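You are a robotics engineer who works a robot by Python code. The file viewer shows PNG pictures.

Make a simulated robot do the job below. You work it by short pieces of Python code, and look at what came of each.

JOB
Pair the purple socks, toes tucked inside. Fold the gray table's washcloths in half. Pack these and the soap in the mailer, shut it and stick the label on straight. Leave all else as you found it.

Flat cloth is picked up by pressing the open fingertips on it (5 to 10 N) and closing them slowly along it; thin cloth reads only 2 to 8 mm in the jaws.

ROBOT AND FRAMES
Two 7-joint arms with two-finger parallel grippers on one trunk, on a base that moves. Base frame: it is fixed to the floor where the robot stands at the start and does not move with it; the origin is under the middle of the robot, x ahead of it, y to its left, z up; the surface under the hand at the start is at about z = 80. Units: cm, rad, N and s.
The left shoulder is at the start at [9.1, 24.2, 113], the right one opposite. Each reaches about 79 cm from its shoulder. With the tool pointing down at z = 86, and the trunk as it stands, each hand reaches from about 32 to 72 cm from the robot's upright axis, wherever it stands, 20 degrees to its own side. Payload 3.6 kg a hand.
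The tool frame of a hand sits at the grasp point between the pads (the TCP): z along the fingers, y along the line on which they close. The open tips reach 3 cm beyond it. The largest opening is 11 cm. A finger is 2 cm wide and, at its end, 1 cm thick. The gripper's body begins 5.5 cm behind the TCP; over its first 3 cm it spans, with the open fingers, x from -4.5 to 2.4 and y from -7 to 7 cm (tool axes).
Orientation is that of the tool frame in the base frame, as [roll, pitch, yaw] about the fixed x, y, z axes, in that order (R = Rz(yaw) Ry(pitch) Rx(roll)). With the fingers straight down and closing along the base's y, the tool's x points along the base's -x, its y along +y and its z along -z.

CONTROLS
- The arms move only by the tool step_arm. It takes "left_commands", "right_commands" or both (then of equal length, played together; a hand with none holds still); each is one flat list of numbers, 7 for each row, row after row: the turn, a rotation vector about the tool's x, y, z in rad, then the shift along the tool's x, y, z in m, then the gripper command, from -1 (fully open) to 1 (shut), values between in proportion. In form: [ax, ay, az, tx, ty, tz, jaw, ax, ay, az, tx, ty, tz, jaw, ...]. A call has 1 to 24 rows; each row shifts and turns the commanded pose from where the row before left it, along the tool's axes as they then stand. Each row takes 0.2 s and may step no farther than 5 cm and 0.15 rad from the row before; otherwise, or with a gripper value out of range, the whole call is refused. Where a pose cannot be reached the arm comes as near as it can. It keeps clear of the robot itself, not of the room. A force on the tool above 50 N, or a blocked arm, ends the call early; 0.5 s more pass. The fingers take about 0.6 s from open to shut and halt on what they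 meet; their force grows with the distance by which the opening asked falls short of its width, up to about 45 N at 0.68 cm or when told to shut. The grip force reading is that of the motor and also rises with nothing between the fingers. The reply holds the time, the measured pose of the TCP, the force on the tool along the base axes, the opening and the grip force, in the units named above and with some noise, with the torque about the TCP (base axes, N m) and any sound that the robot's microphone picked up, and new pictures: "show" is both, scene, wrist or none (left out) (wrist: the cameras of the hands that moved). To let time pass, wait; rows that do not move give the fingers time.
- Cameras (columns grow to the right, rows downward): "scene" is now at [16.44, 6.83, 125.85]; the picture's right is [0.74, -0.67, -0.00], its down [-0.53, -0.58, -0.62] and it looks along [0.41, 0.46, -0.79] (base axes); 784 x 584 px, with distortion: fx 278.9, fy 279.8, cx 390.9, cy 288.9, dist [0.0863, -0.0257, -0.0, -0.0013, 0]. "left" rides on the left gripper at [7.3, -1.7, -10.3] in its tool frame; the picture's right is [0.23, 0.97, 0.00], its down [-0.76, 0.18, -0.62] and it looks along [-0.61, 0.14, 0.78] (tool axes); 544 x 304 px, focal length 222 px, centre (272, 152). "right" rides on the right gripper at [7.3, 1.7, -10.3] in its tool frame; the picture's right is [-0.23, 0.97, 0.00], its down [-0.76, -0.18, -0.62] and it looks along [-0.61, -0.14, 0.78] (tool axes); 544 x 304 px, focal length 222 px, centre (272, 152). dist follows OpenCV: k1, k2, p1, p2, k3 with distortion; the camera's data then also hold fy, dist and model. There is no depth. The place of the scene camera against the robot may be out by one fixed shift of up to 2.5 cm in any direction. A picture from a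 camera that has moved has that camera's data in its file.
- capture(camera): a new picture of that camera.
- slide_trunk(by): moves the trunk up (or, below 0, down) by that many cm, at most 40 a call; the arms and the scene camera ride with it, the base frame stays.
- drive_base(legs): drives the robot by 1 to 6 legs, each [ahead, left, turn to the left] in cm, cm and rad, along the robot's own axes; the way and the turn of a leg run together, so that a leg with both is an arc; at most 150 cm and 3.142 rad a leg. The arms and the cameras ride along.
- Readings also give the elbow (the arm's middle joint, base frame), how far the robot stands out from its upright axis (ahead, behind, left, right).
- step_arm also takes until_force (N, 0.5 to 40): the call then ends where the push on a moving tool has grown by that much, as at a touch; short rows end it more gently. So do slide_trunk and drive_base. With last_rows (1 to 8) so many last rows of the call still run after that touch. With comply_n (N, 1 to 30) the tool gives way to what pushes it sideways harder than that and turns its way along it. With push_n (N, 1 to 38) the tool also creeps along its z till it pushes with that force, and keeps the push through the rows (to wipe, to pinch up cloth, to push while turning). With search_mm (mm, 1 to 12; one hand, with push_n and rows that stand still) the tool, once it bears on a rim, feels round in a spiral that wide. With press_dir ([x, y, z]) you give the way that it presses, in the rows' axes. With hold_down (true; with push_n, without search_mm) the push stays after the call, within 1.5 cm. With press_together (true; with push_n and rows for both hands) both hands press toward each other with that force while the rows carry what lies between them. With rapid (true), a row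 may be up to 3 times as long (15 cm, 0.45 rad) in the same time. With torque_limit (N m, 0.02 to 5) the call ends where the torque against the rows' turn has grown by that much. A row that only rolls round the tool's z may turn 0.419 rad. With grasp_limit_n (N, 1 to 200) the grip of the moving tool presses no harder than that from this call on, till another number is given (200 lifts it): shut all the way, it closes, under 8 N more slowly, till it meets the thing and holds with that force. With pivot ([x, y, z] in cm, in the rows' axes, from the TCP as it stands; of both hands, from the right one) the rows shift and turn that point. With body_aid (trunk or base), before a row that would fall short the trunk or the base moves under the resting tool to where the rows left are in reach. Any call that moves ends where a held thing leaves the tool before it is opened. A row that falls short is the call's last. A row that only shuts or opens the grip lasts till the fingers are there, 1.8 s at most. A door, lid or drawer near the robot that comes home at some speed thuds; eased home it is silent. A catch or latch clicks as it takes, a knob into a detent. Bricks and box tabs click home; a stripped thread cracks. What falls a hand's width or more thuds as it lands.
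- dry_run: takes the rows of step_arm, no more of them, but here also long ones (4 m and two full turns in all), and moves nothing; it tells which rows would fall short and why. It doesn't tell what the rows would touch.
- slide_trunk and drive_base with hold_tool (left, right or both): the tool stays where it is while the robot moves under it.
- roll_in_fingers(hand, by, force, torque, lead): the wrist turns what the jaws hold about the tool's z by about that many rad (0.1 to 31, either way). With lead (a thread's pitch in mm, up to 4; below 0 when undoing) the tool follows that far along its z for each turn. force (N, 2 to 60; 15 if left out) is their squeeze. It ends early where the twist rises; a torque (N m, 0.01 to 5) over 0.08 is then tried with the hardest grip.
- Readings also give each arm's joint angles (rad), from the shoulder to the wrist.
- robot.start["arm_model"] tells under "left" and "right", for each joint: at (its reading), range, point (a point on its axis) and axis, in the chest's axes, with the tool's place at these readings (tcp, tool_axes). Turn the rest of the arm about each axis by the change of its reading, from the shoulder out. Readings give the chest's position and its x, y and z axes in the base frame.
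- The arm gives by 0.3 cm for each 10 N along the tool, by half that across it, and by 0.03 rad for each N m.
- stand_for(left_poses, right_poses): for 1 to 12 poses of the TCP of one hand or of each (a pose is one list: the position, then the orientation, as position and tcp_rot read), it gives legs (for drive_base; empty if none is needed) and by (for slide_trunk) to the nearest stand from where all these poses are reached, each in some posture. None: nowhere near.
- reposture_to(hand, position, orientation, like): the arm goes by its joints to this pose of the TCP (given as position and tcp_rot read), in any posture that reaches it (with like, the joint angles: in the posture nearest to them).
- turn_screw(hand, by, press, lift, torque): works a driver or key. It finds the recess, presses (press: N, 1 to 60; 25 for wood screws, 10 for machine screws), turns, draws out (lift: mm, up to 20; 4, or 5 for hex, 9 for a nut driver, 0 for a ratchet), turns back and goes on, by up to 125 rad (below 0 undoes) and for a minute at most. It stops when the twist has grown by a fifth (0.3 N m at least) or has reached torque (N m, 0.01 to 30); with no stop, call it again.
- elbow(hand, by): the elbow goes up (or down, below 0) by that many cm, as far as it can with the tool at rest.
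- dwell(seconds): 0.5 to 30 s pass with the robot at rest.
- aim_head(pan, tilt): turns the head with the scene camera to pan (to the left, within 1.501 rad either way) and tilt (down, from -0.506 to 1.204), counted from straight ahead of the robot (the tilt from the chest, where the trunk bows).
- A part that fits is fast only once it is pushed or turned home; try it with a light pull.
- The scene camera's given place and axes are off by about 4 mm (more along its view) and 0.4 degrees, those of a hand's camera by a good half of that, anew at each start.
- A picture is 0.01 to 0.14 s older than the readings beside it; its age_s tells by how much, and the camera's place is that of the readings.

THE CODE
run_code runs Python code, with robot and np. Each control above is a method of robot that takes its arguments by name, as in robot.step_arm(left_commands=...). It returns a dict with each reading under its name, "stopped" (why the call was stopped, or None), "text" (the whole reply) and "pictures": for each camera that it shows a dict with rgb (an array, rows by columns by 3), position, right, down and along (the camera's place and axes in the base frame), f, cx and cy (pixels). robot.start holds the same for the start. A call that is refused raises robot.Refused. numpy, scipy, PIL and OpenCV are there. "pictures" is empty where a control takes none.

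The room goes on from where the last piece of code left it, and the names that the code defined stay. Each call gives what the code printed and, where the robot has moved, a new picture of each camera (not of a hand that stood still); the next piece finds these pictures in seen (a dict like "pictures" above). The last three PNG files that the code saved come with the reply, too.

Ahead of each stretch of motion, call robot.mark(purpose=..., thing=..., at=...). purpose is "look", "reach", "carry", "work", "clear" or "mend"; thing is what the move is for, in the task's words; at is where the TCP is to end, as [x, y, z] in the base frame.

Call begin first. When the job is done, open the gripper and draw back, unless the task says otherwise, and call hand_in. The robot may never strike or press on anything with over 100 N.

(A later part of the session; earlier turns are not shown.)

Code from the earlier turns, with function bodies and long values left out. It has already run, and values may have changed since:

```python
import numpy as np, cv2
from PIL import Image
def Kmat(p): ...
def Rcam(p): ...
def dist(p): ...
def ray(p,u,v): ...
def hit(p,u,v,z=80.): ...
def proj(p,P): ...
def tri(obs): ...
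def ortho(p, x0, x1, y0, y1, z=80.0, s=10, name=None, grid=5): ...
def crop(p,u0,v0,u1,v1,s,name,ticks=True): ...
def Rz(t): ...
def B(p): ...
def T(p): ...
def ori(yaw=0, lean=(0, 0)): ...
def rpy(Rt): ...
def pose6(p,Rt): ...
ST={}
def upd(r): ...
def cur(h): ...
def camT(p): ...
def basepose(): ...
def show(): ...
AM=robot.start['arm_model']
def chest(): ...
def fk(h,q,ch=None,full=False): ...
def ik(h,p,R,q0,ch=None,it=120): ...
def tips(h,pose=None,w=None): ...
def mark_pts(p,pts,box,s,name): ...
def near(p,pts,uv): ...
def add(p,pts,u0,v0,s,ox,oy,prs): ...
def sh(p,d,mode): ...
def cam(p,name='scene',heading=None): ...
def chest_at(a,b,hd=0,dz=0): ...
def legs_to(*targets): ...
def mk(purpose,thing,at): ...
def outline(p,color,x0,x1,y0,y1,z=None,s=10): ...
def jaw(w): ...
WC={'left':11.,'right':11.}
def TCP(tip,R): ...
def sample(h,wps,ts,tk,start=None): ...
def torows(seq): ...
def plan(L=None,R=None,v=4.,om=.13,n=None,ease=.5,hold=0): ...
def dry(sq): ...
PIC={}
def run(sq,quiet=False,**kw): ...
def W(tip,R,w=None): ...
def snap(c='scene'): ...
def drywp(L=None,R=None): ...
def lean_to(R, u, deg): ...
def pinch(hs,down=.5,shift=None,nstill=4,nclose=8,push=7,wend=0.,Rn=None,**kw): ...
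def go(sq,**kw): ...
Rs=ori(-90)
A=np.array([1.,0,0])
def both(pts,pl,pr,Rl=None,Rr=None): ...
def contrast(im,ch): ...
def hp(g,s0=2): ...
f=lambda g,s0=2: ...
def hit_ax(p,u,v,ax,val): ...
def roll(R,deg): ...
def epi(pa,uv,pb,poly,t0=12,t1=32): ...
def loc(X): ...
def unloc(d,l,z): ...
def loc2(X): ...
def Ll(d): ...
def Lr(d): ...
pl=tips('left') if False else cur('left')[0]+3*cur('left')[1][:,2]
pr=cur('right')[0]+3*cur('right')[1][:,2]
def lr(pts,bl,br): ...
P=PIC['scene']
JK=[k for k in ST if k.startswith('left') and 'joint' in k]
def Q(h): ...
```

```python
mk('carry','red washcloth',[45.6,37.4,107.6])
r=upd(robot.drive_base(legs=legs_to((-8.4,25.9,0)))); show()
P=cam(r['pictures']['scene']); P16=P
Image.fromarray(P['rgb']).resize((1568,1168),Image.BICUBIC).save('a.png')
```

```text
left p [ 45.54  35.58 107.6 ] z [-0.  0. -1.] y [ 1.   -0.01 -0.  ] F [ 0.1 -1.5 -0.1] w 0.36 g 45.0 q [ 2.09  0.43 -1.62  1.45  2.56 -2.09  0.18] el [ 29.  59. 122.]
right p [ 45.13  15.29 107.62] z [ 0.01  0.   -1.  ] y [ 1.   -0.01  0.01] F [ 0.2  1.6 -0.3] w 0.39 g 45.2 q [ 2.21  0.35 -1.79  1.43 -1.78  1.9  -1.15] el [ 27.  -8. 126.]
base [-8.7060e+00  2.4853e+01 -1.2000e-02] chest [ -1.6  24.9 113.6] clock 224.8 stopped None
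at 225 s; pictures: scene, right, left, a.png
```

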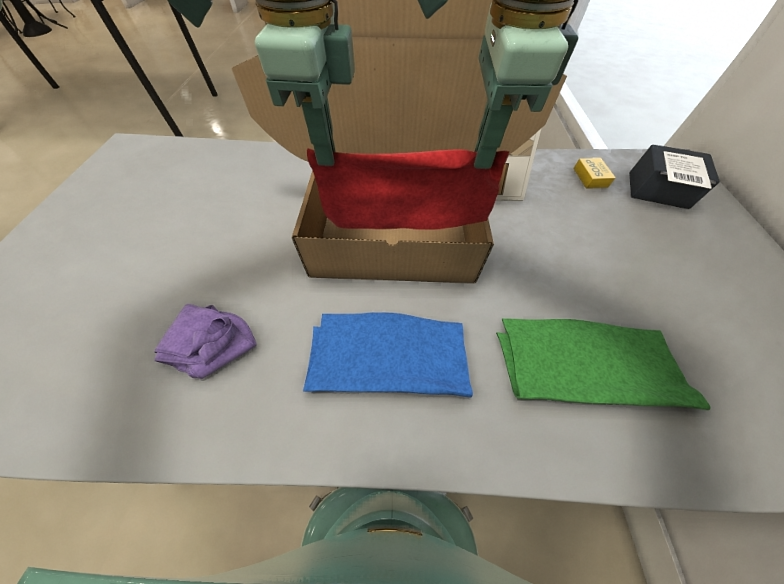

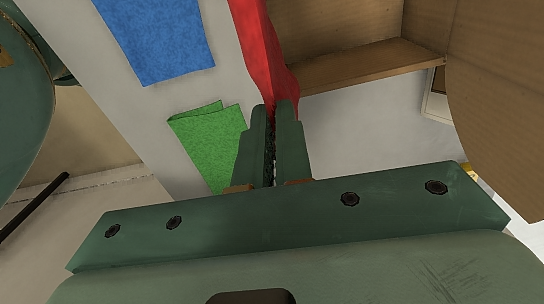

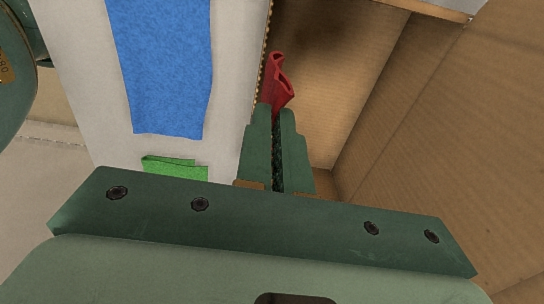

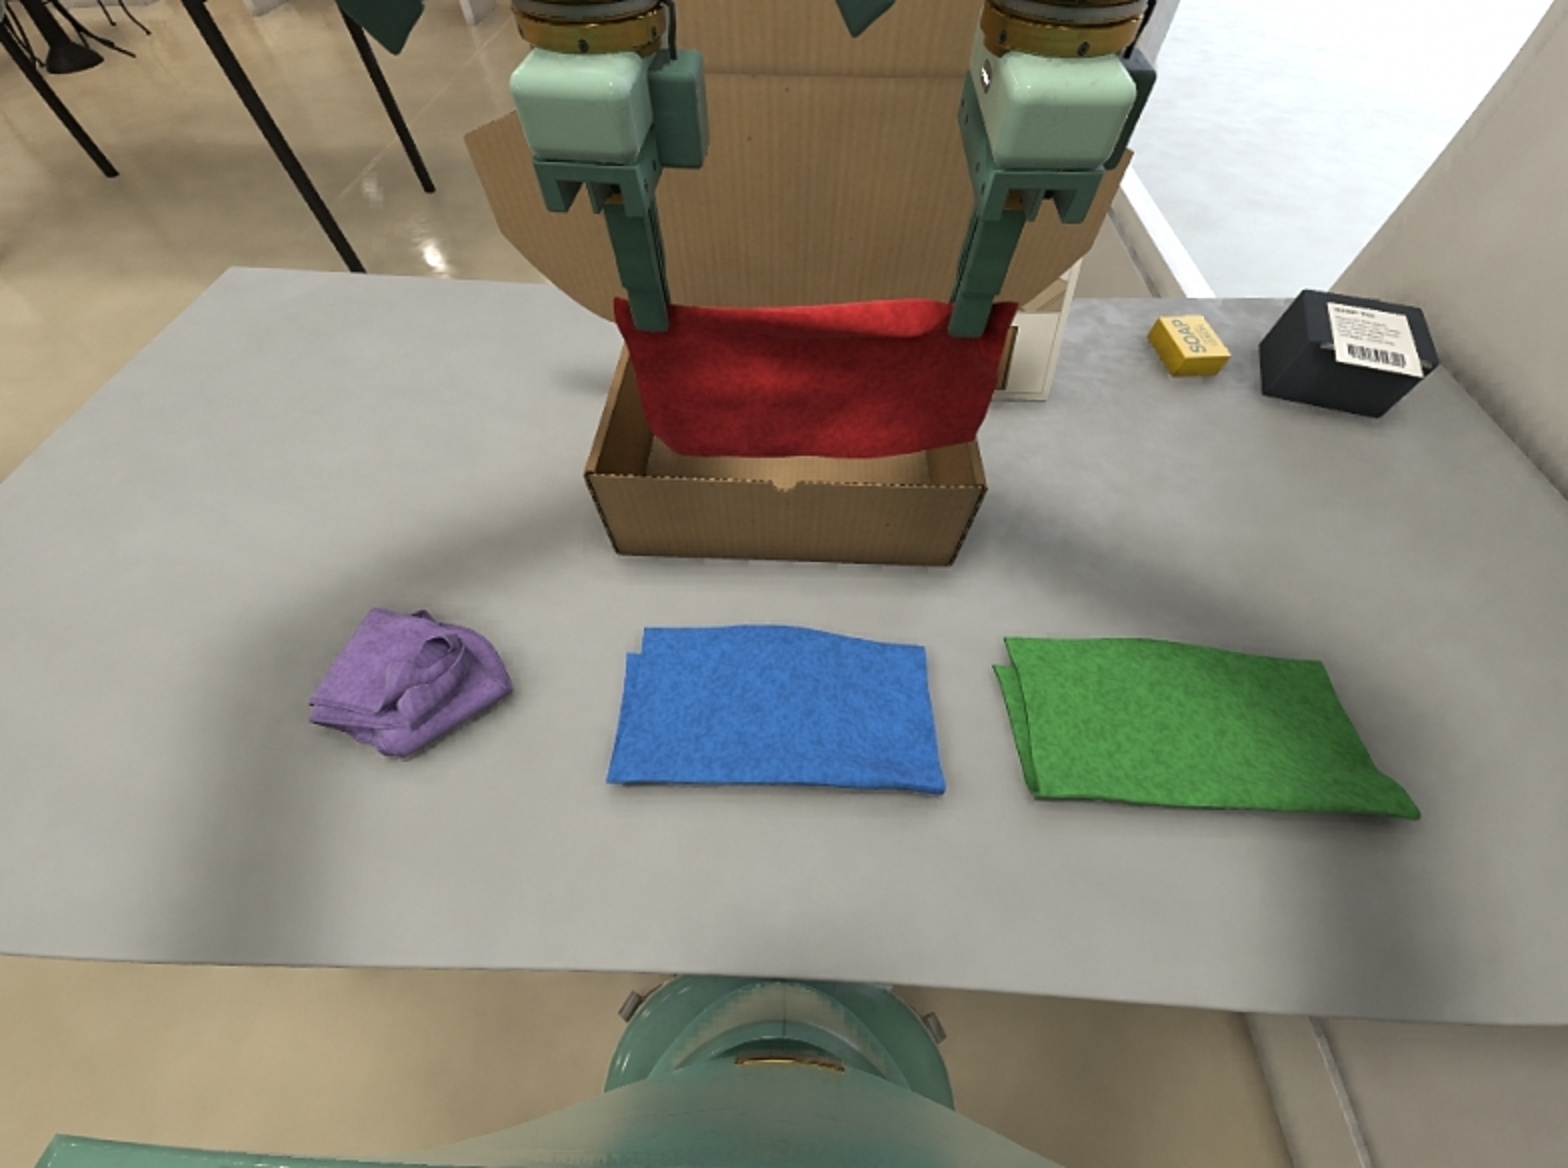

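```python
for n,uv,z in [('FL rim',(292.7,237),91.2),('FR rim',(493,243),91.2),('FL bot',(308.7,276),79.9),('FR bot',(476,283),79.9),('notch',(392.5,241),91.2)]:
    print(n,hit(P16,*uv,z).round(2))
L16=snap('left'); R16=snap('right')
crop(L16,200,0,544,230,4,'a.png'); crop(R16,220,0,544,230,4,'b.png')
print(hit(R16,444,58,91.2),hit(R16,444,63,91.2),hit(R16,305,91,91.2),hit(R16,305,96,91.2))
print(hit(L16,467,22,91.2),hit(L16,469,17,91.2))
for uv in [(335,226),(400,228),(485,220),(310,151),(507,152)]: print(uv,hit_ax(P16,*uv,0,45.3).round(1))
```

```text
FL rim [43.93 43.62 91.2 ]
FR rim [43.9  10.01 91.2 ]
FL bot [44.14 43.77 79.9 ]
FR bot [43.73  9.95 79.9 ]
notch [43.8  26.76 91.2 ]
[64.48944504 10.44470465 91.2       ] [64.61560476  9.83762824 91.2       ] [48.33984583 10.41464646 91.2       ] [48.23766264  9.75024573 91.2       ]
[64.69183624 43.39368954 91.2       ] [64.55697809 43.82669419 91.2       ]
(335, 226) [45.3 36.4 92.7]
(400, 228) [45.3 25.6 92.8]
(485, 220) [45.3 12.2 94.9]
(310, 151) [ 45.3  37.4 105.4]
(507, 152) [ 45.3  12.6 105.8]
at 225 s; pictures: a.png, b.png
```

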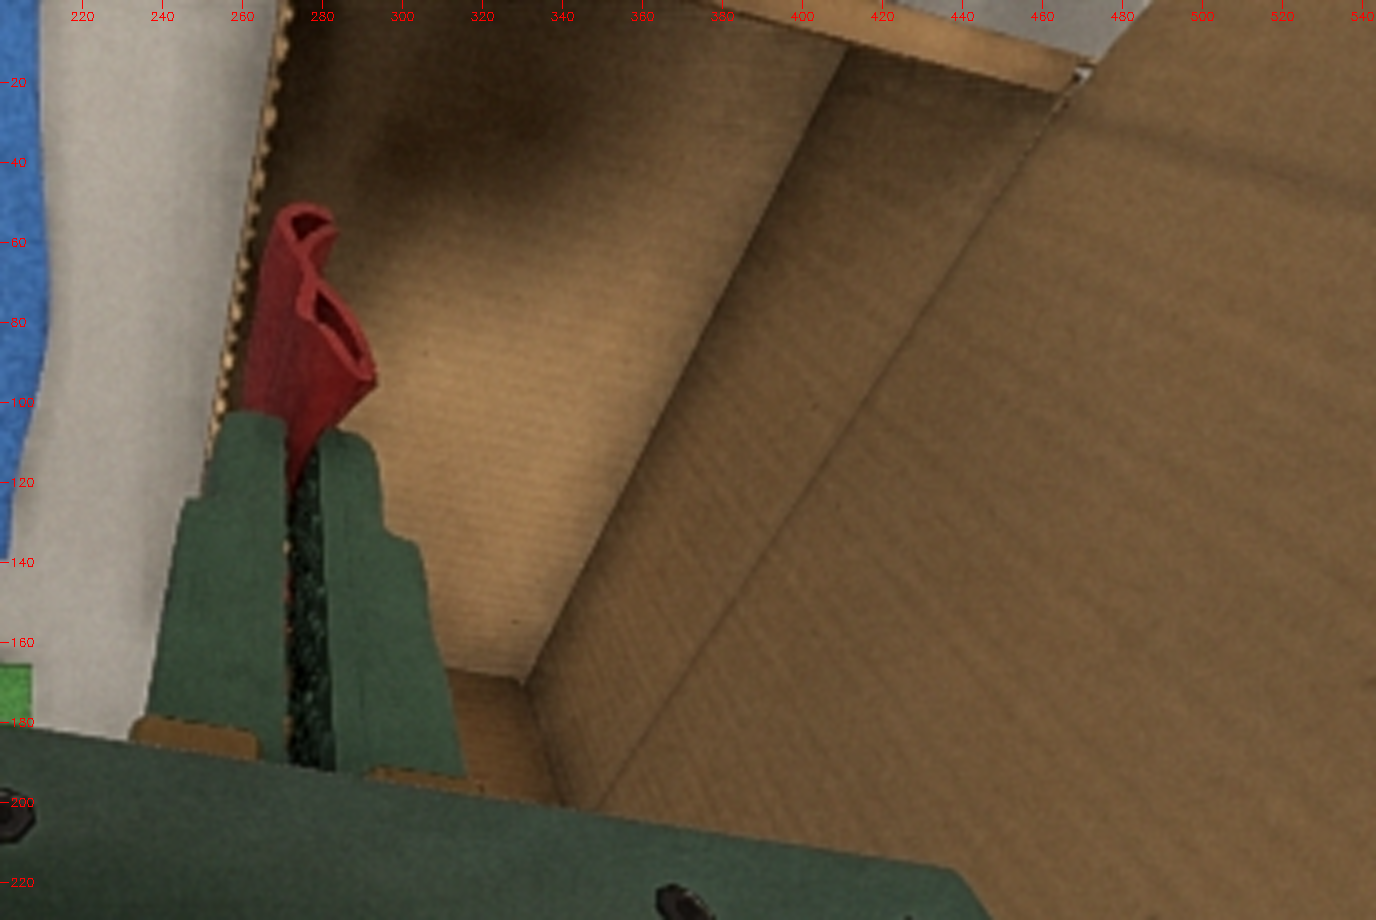

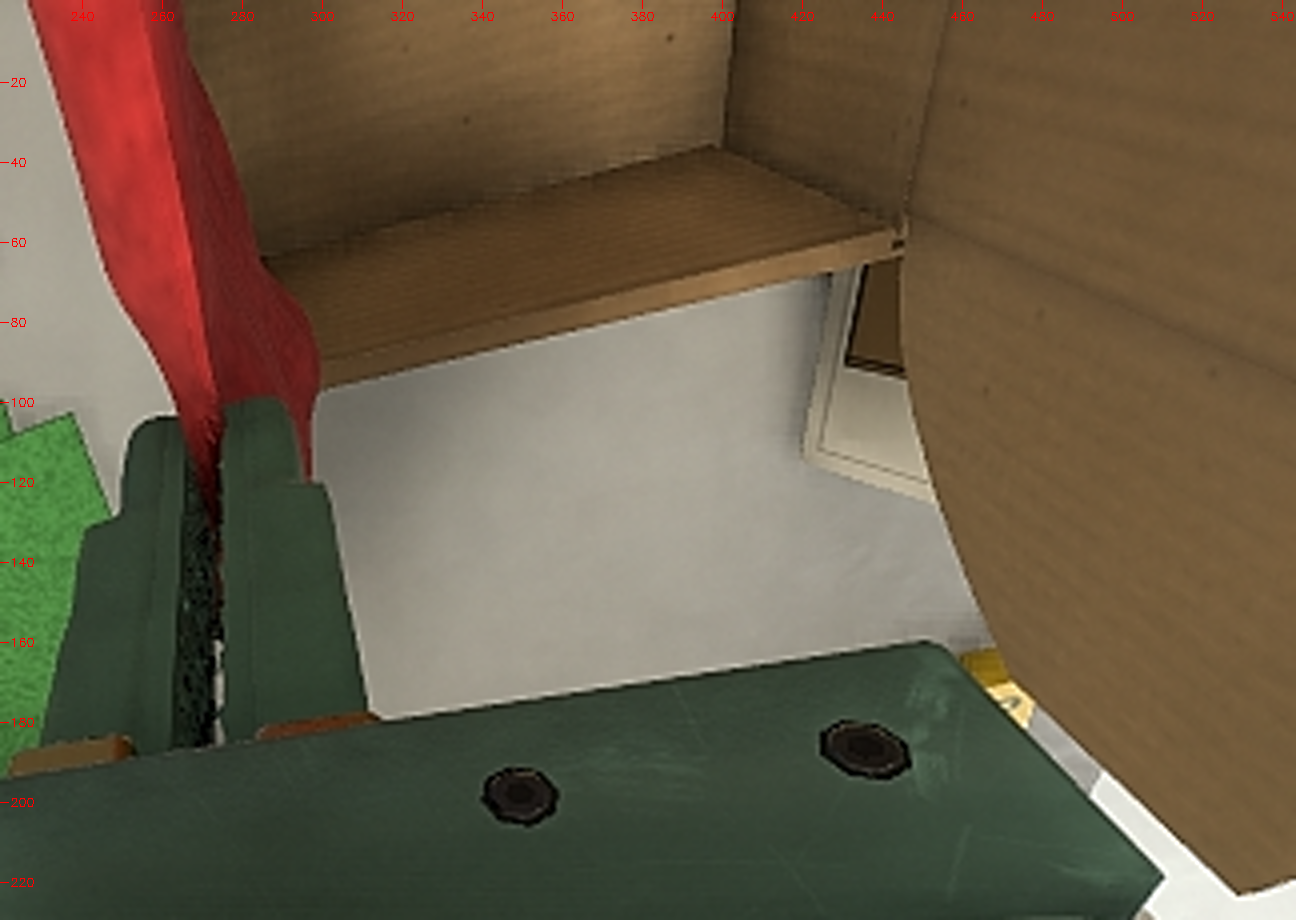

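```python
crop(P16,290,130,530,250,6,'a.png')
for uv in [(488,219),(470,224),(440,228)]:
    for a in (44,45,46,47,48,49,50):
        X=hit_ax(P16,*uv,0,a); print(uv,X.round(1),proj(R16,X[None])[0].round(0))
for uv in [(325,215),(338,227)]:
    for a in (44,45,46,47,48,49,50):
        X=hit_ax(P16,*uv,0,a); print(uv,X.round(1),proj(L16,X[None])[0].round(0))
```

```text
(488, 219) [44.  12.3 96.2] [267. 104.]
(488, 219) [45.  11.9 95.3] [277. 101.]
(488, 219) [46.  11.5 94.4] [287.  99.]
(488, 219) [47.  11.1 93.5] [295.  97.]
(488, 219) [48.  10.7 92.7] [303.  95.]
(488, 219) [49.  10.3 91.8] [311.  93.]
(488, 219) [50.   9.8 90.9] [318.  91.]
(470, 224) [44.  14.7 95.2] [262.  78.]
(470, 224) [45.  14.4 94.3] [272.  75.]
(470, 224) [46.  14.1 93.3] [281.  73.]
(470, 224) [47.  13.7 92.4] [290.  71.]
(470, 224) [48.  13.4 91.5] [299.  69.]
(470, 224) [49.  13.1 90.5] [306.  67.]
(470, 224) [50.  12.7 89.6] [314.  65.]
(440, 228) [44.  19.2 94.2] [249.  28.]
(440, 228) [45.  19.  93.3] [260.  26.]
(440, 228) [46.  18.8 92.3] [271.  24.]
(440, 228) [47.  18.6 91.4] [280.  22.]
(440, 228) [48.  18.4 90.4] [290.  20.]
(440, 228) [49.  18.2 89.4] [298.  18.]
(440, 228) [50.  18.  88.5] [306.  16.]
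(325, 215) [44.  37.2 96.2] [260.  51.]
(325, 215) [45.  37.6 95.3] [272.  47.]
(325, 215) [46.  37.9 94.4] [282.  44.]
(325, 215) [47.  38.2 93.5] [292.  40.]
(325, 215) [48.  38.6 92.6] [302.  37.]
(325, 215) [49.  38.9 91.7] [311.  34.]
(325, 215) [50.  39.3 90.8] [320.  31.]
(338, 227) [44.  35.6 93.8] [258.  61.]
(338, 227) [45.  35.9 92.8] [268.  58.]
(338, 227) [46.  36.2 91.9] [278.  54.]
(338, 227) [47.  36.5 90.9] [287.  51.]
(338, 227) [48.  36.8 89.9] [295.  49.]
(338, 227) [49.  37.1 89. ] [303.  46.]
(338, 227) [50.  37.4 88. ] [311.  43.]
at 225 s; pictures: a.png
```

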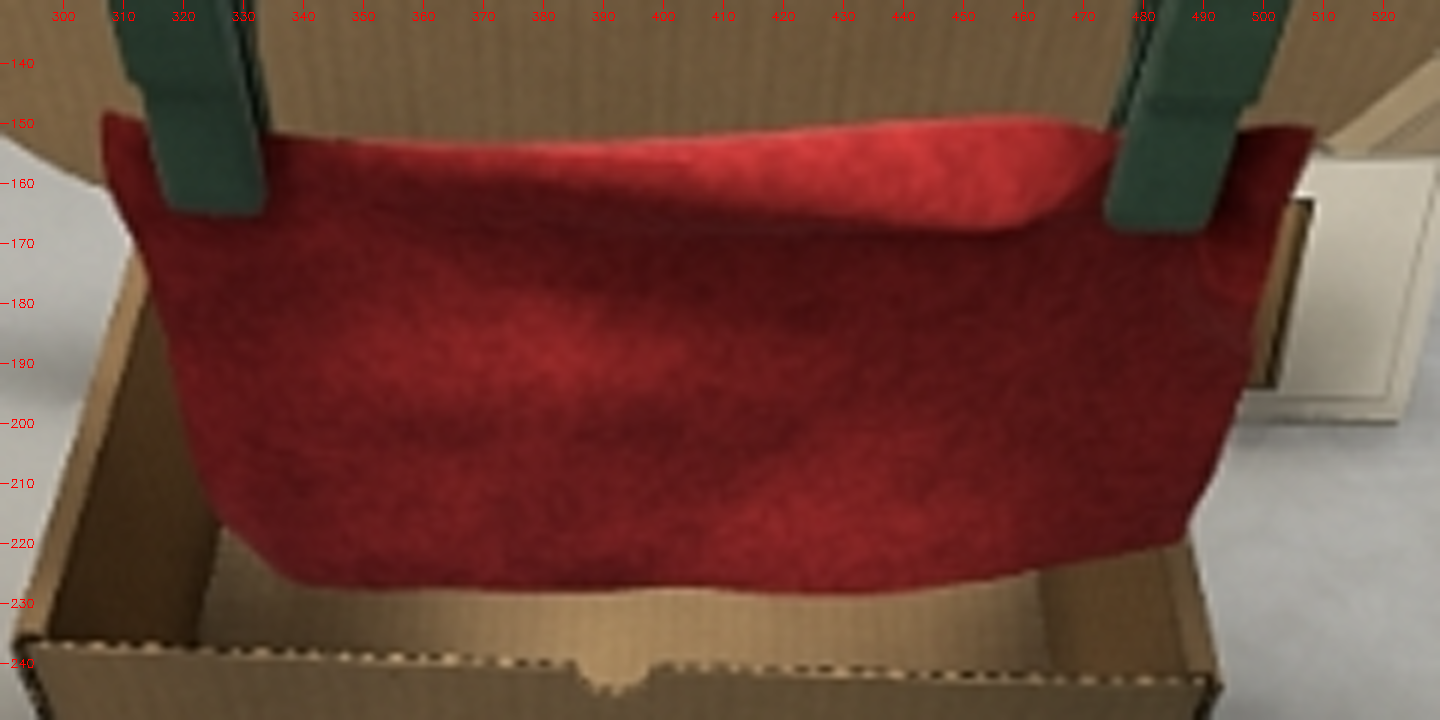

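```python
BL,BR=37.25,16.95
mk('carry','red washcloth',[49.4,BL,87.2])
sq=plan(**lr([(50,104.3,6),(57,100.5,18),(60,94.5,23),(59.6,92,22),(57.8,89.3,18),(54,86.2,12),(49.6,84.2,8)],BL,BR),v=2.4,om=.09,hold=1)
go(sq,show='both')
print(T(ST['left_force']),T(ST['right_force']))
```

```text
left tip [49.61 37.16 84.21] err [-0.   -0.08  0.01] 0.005 F [ 0.5 -0.8 -0.1] w 0.34 g 44.9 el [ 30.  61. 109.]
  right tip [49.61 16.94 84.16] err [-0.   -0.01 -0.04] 0.006 F [ 0.7  0.7 -0.2] w 0.39 g 44.8 el [ 31.  -6. 114.]
  rows 16 t 229.1 stopped None ["left joints allow a turn about the tool's z of: [2.967, -3.142]", "right joints allow a turn about the tool's z of: [4.189, -2.094]"]
[ 0.48595096 -0.78348686 -0.1       ] [ 0.74860247  0.70681988 -0.2       ]
at 229 s; pictures: scene, right, left
```

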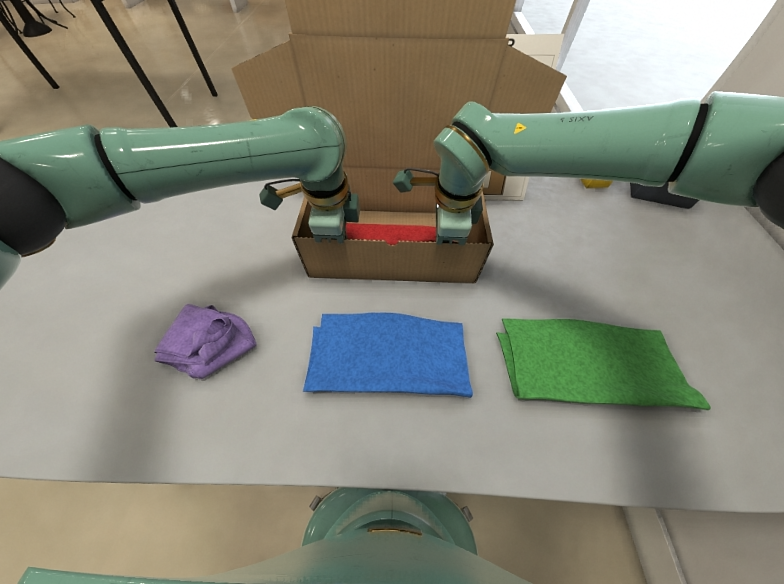

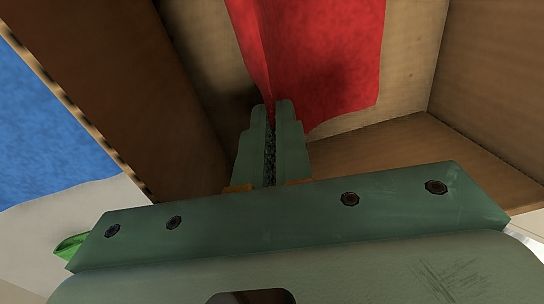

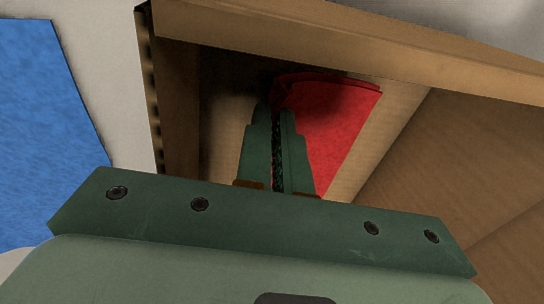

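```python
L=PIC['left'];R_=PIC['right']
crop(L,200,20,460,200,5,'a.png'); crop(R_,200,0,460,180,5,'b.png')
print(hit(L,381,92,80.8),hit(L,379,87,80.4),hit(L,430,88,80.2),hit(L,198,44,80.2))
print(hit(R_,376,104,80.8),hit(R_,384,20,80.8),hit(R_,427,111,80.2))
```

```text
[59.32230102 38.86687707 80.8       ] [59.19945677 39.12191024 80.4       ] [64.37865391 39.80621487 80.2       ] [44.27261422 39.66701728 80.2       ]
[58.74127489 13.48217343 80.8       ] [58.96587323 20.00707907 80.8       ] [64.24800784 10.73677318 80.2       ]
at 229 s; pictures: a.png, b.png
```

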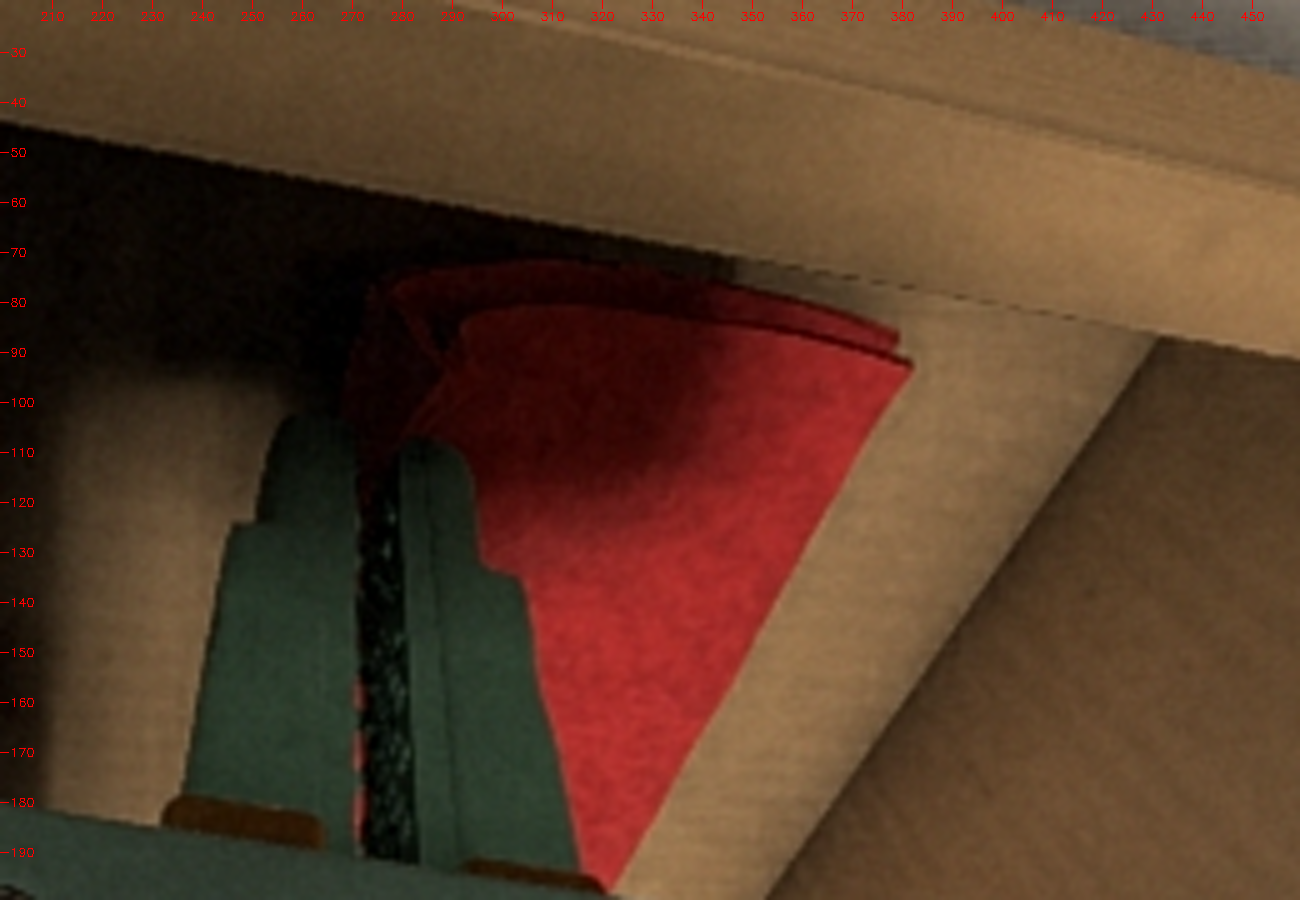

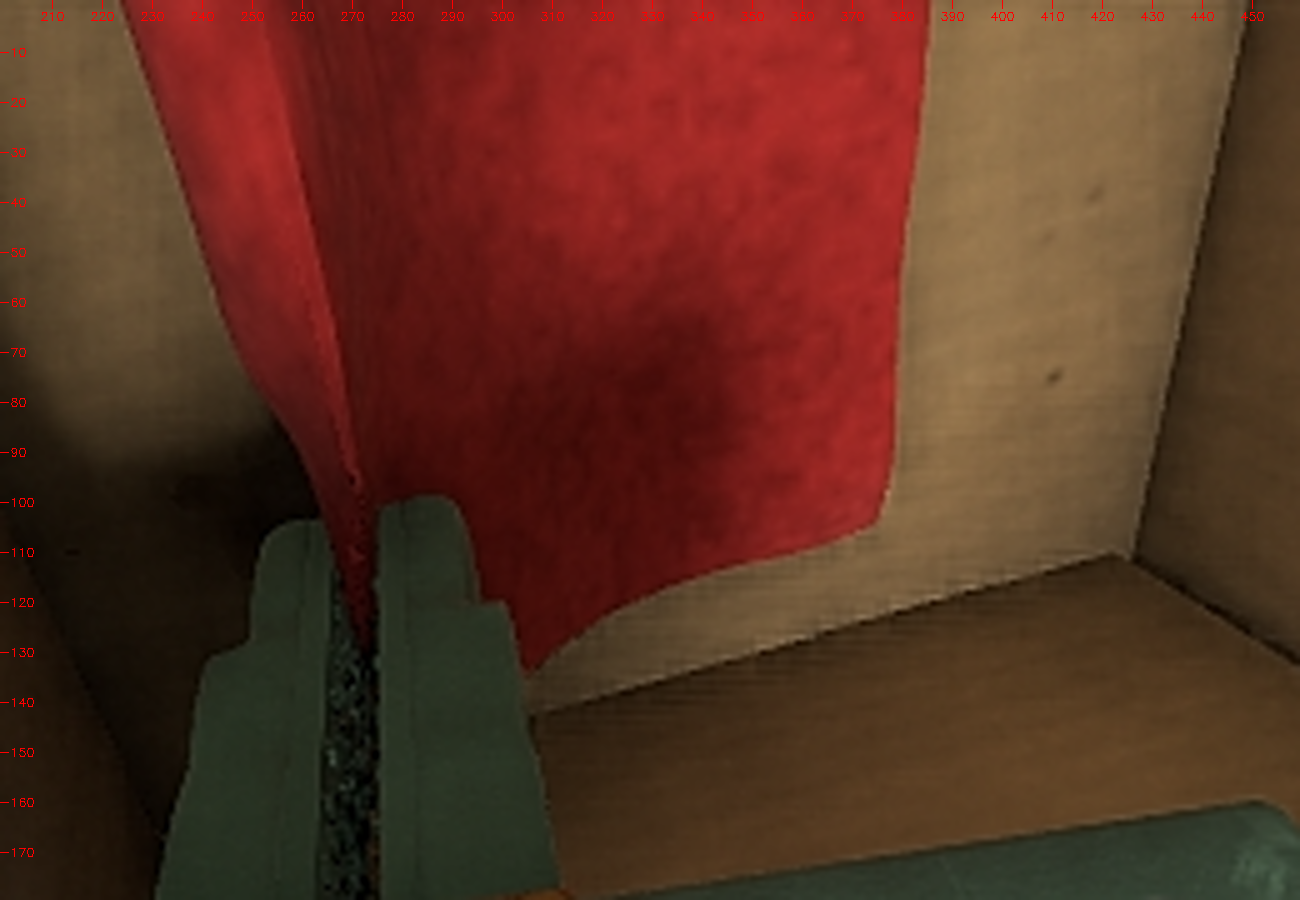

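```python
mk('clear','red washcloth',[47.5,BL,97])
sq=plan(**lr([(49.0,83.7,1,0),(48.7,83.7,0,2.2),(47.9,84.0,-2,2.2),(47.6,87,-2,2.2),(47.6,94,0,3)],BL,BR),v=2.5,om=.09,n=9,ease=0)
for s in sq['left']: print((s[0]+3*s[1][:,2]).round(1),round(s[2],2))
for uv in [(305,391),(330,392),(388,393),(450,395),(472,396),(322,314),(313,327),(462,323)]: print(uv,hit(P16,*uv,80.5).round(1))
```

```text
[49.6 37.2 84.2] 0.0
[49.4 37.2 83.9] 0.0
[49.  37.2 83.7] 0.0
[48.  37.2 83.9] 2.2
[47.7 37.2 85.3] 2.2
[47.6 37.2 87.2] 2.22
[47.6 37.2 88.9] 2.42
[47.6 37.2 90.6] 2.61
[47.6 37.2 92.3] 2.81
[47.6 37.2 94. ] 3.0
(305, 391) [21.7 39.5 80.5]
(330, 392) [21.6 35.6 80.5]
(388, 393) [21.8 26.6 80.5]
(450, 395) [21.9 17.  80.5]
(472, 396) [21.9 13.7 80.5]
(322, 314) [35.2 39.4 80.5]
(313, 327) [32.5 40.5 80.5]
(462, 323) [34.4 13.8 80.5]
at 229 s; pictures: none, as the robot has not moved
```

```python
def seq(pts,bl,br):
    d=lr(pts,bl,br); out={}
    for h,k in(('left','L'),('right','R')):
        p,R=cur(h); out[h]=[(p,R,WC[h])]+d[k]
    return out
sq=seq([(49.2,83.8,3,0),(48.9,83.7,0,2.2),(48.7,83.7,0,2.2),(48.3,83.7,-1,2.2),(47.9,84.0,-2,2.2),(47.7,85.4,-2,2.2),(47.6,88,-1,2.2),(47.6,91.2,0,2.2),(47.2,93.8,0,2.6),(46.5,94.6,0,3)],BL,BR)
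go(sq,show='both')
L=PIC['left'];R_=PIC['right']
im=np.vstack([L['rgb'],R_['rgb']]); Image.fromarray(cv2.resize(im,None,fx=2,fy=2,interpolation=cv2.INTER_CUBIC)).save('a.png')
```

```text
left tip [46.56 37.33 94.65] err [0.07 0.06 0.05] 0.006 F [ 0.1 -0.   0.2] w 3.04 g 0.0 el [ 30.  61. 116.]
  right tip [46.57 16.89 94.63] err [ 0.08 -0.07  0.03] 0.006 F [ 0.6 -0.3  0.2] w 2.99 g 0.1 el [ 30.  -6. 120.]
  rows 10 t 231.5 stopped None ["left joints allow a turn about the tool's z of: [3.665, -3.491]", "right joints allow a turn about the tool's z of: [4.538, -1.92]"]
at 231 s; pictures: scene, right, left, a.png
```

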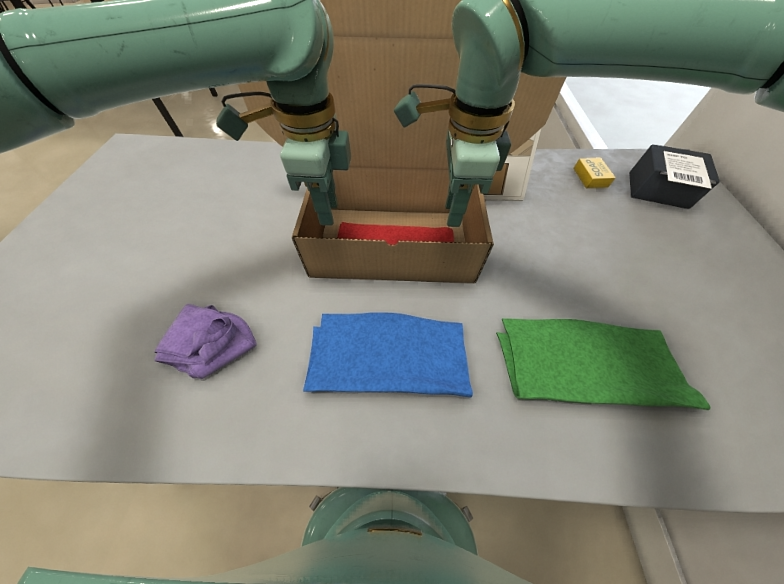

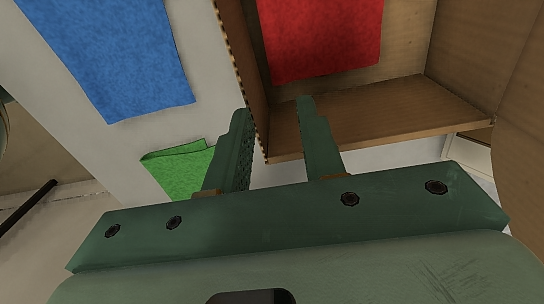

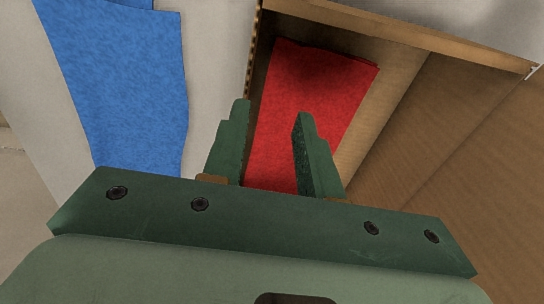

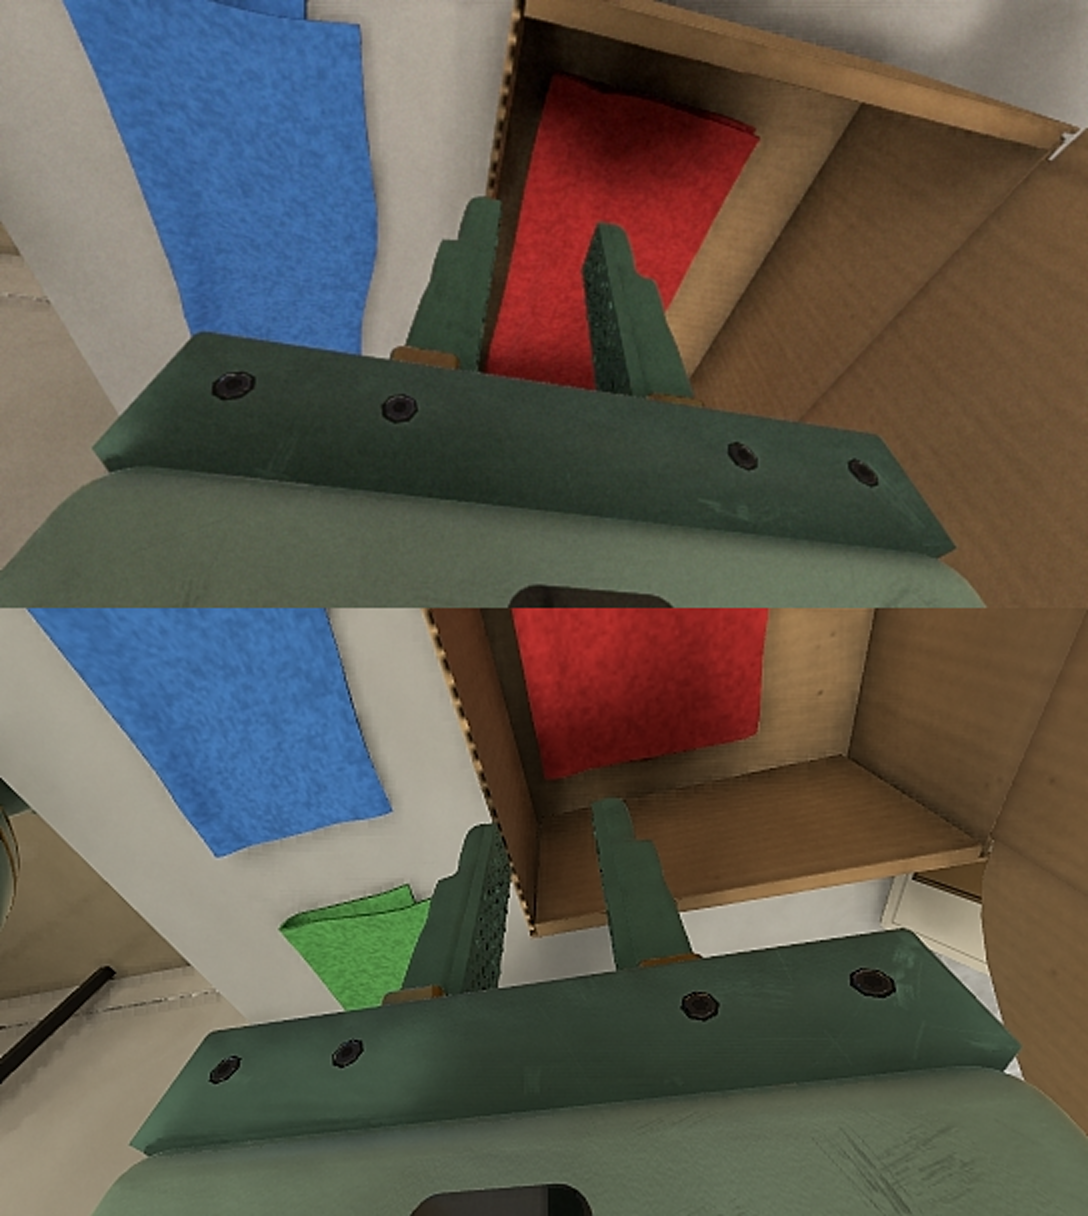

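```python
pl=np.array([22.4,36.7,80.75]); pr=np.array([22.7,16.5,80.75])
mk('reach','blue washcloth',TCP(pl,Rs))
go(plan(**both([(17.5,13.2,1,3.6),(6,7.8,3,4.0),(0.6,2.4,4,4.0),(0,0,4,4.0)],pl,pr),v=3.6))
r=pinch(('left','right'),down=.7,shift={'left':1.6*A,'right':1.6*A},nstill=3,nclose=11,push=8.5,show='both')
```

```text
left tip [22.35 36.55 80.69] err [-0.04 -0.13 -0.06] 0.008 F [0.1 0.2 0.2] w 4.06 g 0.1 el [ 28.  64. 108.]
  right tip [22.63 16.51 80.76] err [-0.06  0.02  0.01] 0.005 F [ 0.4 -0.7  0. ] w 4.08 g 0.1 el [ 30. -10. 112.]
  rows 9 t 233.6 stopped None ["left joints allow a turn about the tool's z of: [3.84, -2.094]", "right joints allow a turn about the tool's z of: [3.491, -3.665]"]
  left tip [23.82 36.54 80.38] err [-0.15 -0.01  0.39] 0.006 F [-2.2 -1.2  9.5] w 0.62 g 22.6 el [ 27.  65. 108.]
  right tip [24.2  16.58 80.19] err [-0.05  0.06  0.13] 0.009 F [-2.  -0.2  9. ] w 0.42 g 45.6 el [ 29. -10. 111.]
  rows 17 t 237.2 stopped None ["left joints allow a turn about the tool's z of: [3.84, -2.094]", "right joints allow a turn about the tool's z of: [3.491, -3.491]"]
at 237 s; pictures: scene, right, left
```

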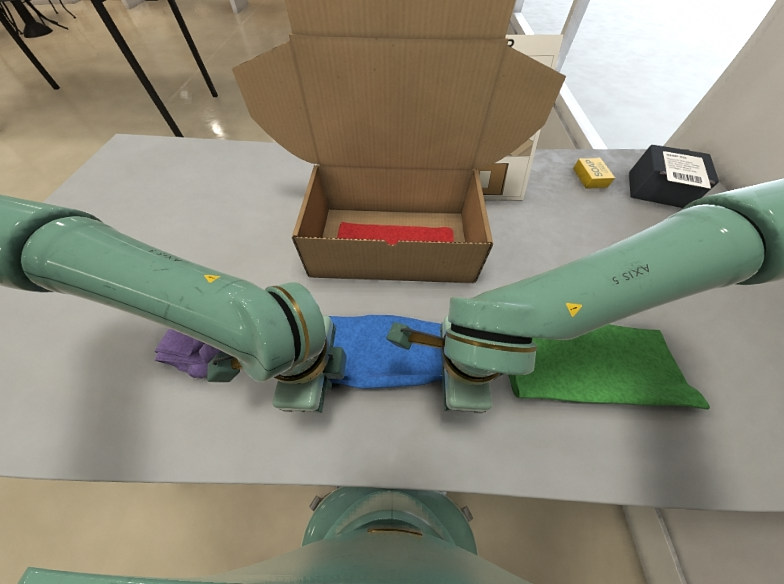

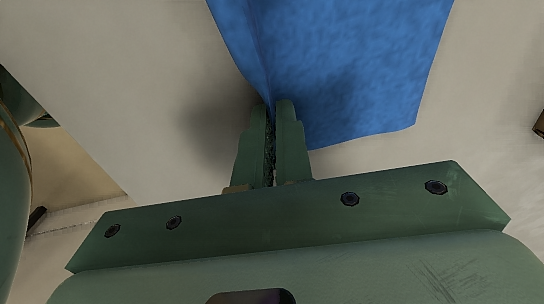

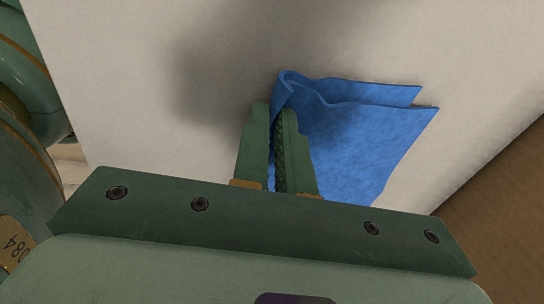

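```python
BL,BR=36.85,16.8
mk('carry','blue washcloth',[48.5,BL,109])
go(plan(**lr([(26,85.5,3),(29.5,93,1),(34.5,102.5,0),(41,106,0),(48.5,106,0)],BL,BR),v=3.4),show='both')
P=snap('scene'); L=snap('left'); R_=snap('right')
crop(P,290,110,530,250,6,'a.png')
im=np.hstack([L['rgb'][:180,180:380],R_['rgb'][:180,180:380]]); Image.fromarray(cv2.resize(im,None,fx=3.5,fy=3.5,interpolation=cv2.INTER_CUBIC)).save('b.png')
```

```text
left tip [ 48.66  36.89 105.74] err [ 0.17  0.04 -0.26] 0.005 F [ 0.2 -1.8  0.2] w 0.44 g 15.6 el [ 29.  58. 123.]
  right tip [ 48.67  16.62 105.71] err [ 0.16 -0.19 -0.29] 0.005 F [ 0.3  1.8 -0.4] w 0.39 g 45.4 el [ 28.  -4. 126.]
  rows 12 t 240.1 stopped None ["left joints allow a turn about the tool's z of: [3.665, -3.316]", "right joints allow a turn about the tool's z of: [4.712, -1.571]"]
at 240 s; pictures: scene, right, left, a.png, b.png
```

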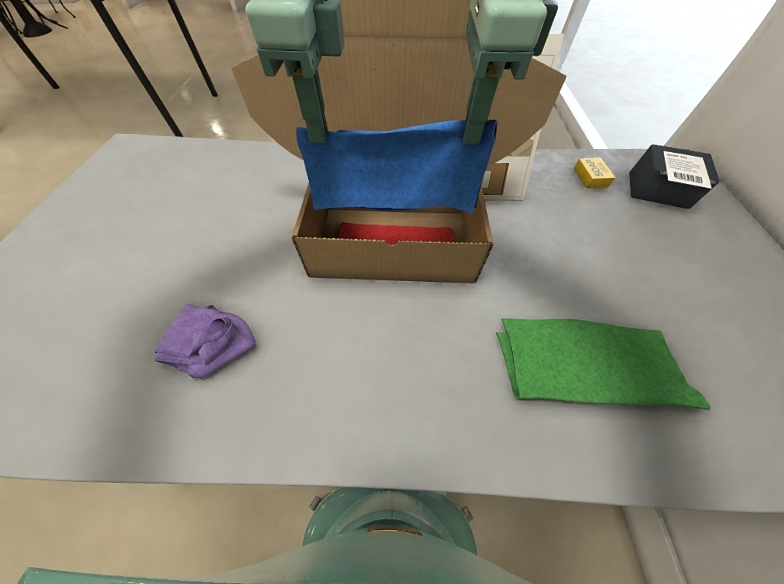

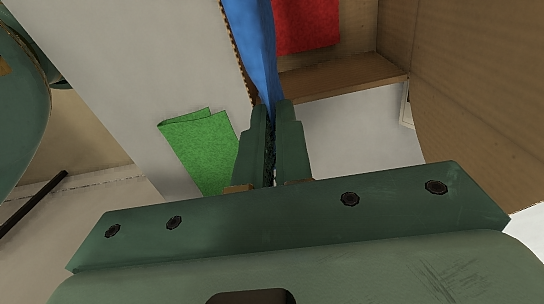

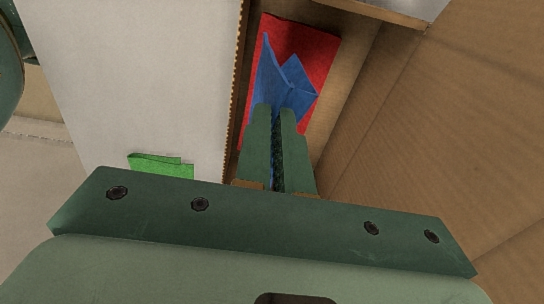

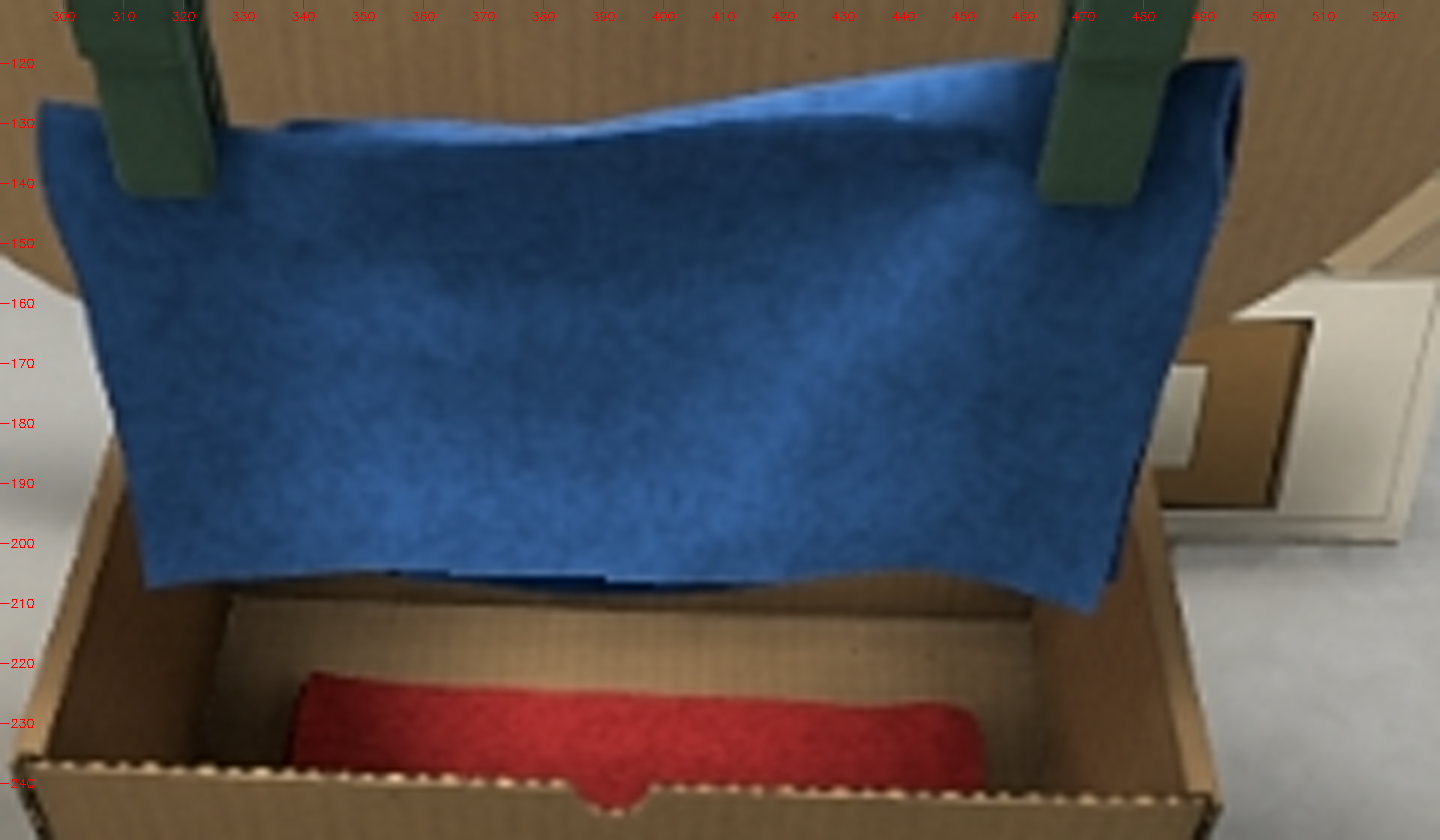

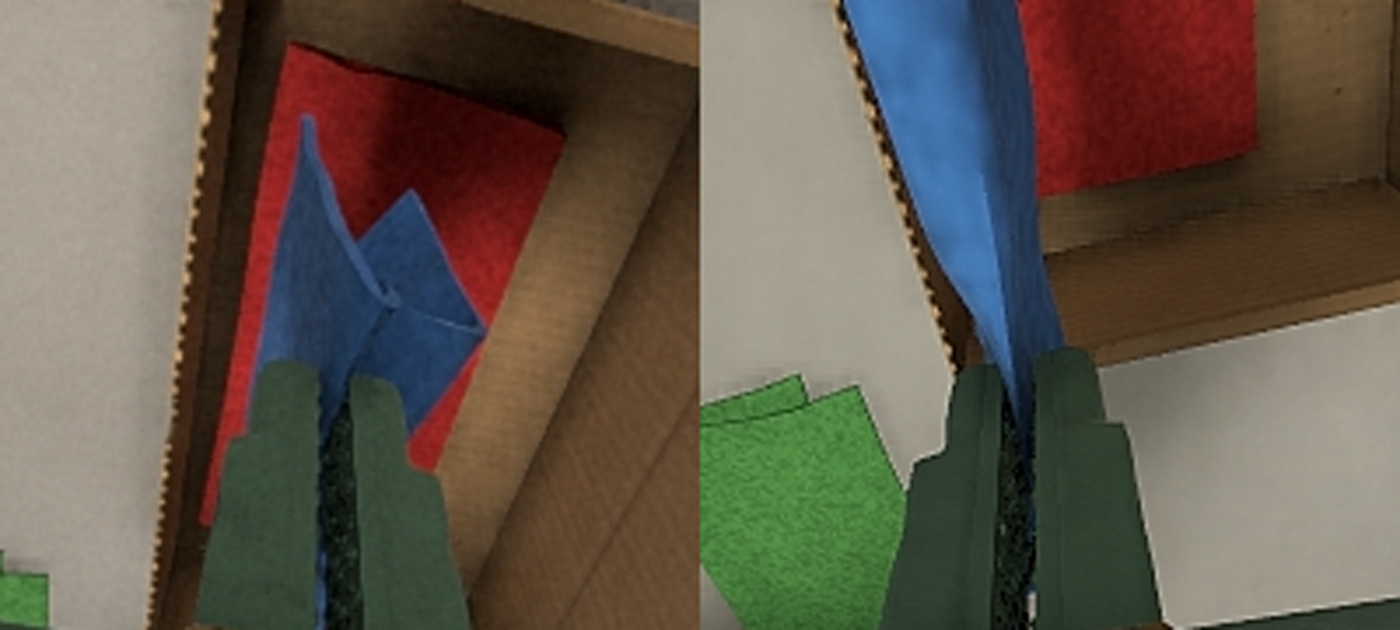

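```python
print(tri([(P,314,207.5),(L,267.5,33)]))
for uv in [(314,207),(360,204.5),(400,206),(400,208.3),(445,204.5),(472,211),(476,206)]:
    print(uv,[hit_ax(P,*uv,0,a).round(1)[1:] for a in (47.5,48.5,49.5,50.5)])
for z in (92,93,94,95): print(hit(L,297.5,54,z).round(1))
for z in (100,102,104,105): print(hit(L,318.5,94,z).round(1))
```

```text
(array([47.41250604, 39.7698547 , 94.69843247]), [0.09217468970969141, 0.09217468970968647])
(314, 207) [array([39.9, 94.7]), array([40.3, 93.8]), array([40.6, 93. ]), array([41. , 92.1])]
(360, 204.5) [array([32.2, 95.5]), array([32.4, 94.7]), array([32.5, 93.9]), array([32.7, 93. ])]
(400, 206) [array([25.7, 95.4]), array([25.7, 94.6]), array([25.7, 93.8]), array([25.7, 92.9])]
(400, 208.3) [array([25.7, 95. ]), array([25.6, 94.1]), array([25.6, 93.3]), array([25.6, 92.4])]
(445, 204.5) [array([18.4, 95.9]), array([18.2, 95.1]), array([18.1, 94.3]), array([17.9, 93.5])]
(472, 211) [array([13.9, 94.7]), array([13.6, 93.9]), array([13.2, 93. ]), array([12.9, 92.2])]
(476, 206) [array([13.5, 95.7]), array([13.2, 94.9]), array([12.8, 94.1]), array([12.5, 93.3])]
[51.4 37.9 92. ]
[51.2 38.1 93. ]
[51.  38.3 94. ]
[50.9 38.6 95. ]
[ 52.9  36.9 100. ]
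[ 52.3  37.6 102. ]
[ 51.7  38.4 104. ]
[ 51.4  38.8 105. ]
at 240 s; pictures: none, as the robot has not moved
```

```python
mk('carry','blue washcloth',[58.5,BL,87.6])
sq=plan(**lr([(47.2,101,0),(46.6,95.5,0),(47.2,93.7,0),(50,92.8,2),(53,91.6,5),(56.2,89,10),(58.2,86.6,14),(59.2,84.7,16)],BL,BR),v=2.0,om=.09,hold=1,ease=.3)
go(sq,show='both')
L=snap('left'); R_=snap('right')
im=np.hstack([L['rgb'][:200,130:380],R_['rgb'][:200,130:380]]); Image.fromarray(cv2.resize(im,None,fx=3,fy=3,interpolation=cv2.INTER_CUBIC)).save('b.png')
```

```text
left tip [59.27 36.9  84.63] err [ 0.07  0.04 -0.07] 0.003 F [ 0.  -0.2  0.3] w 0.44 g 14.5 el [ 31.  55. 109.]
  right tip [59.12 16.78 84.54] err [-0.06 -0.02 -0.15] 0.009 F [ 0.5  0.2 -0.3] w 0.39 g 45.3 el [ 31.  -1. 112.]
  rows 15 t 243.6 stopped None ["left joints allow a turn about the tool's z of: [2.618, -3.316]", "right joints allow a turn about the tool's z of: [4.363, -1.92]"]
at 244 s; pictures: scene, right, left, b.png
```

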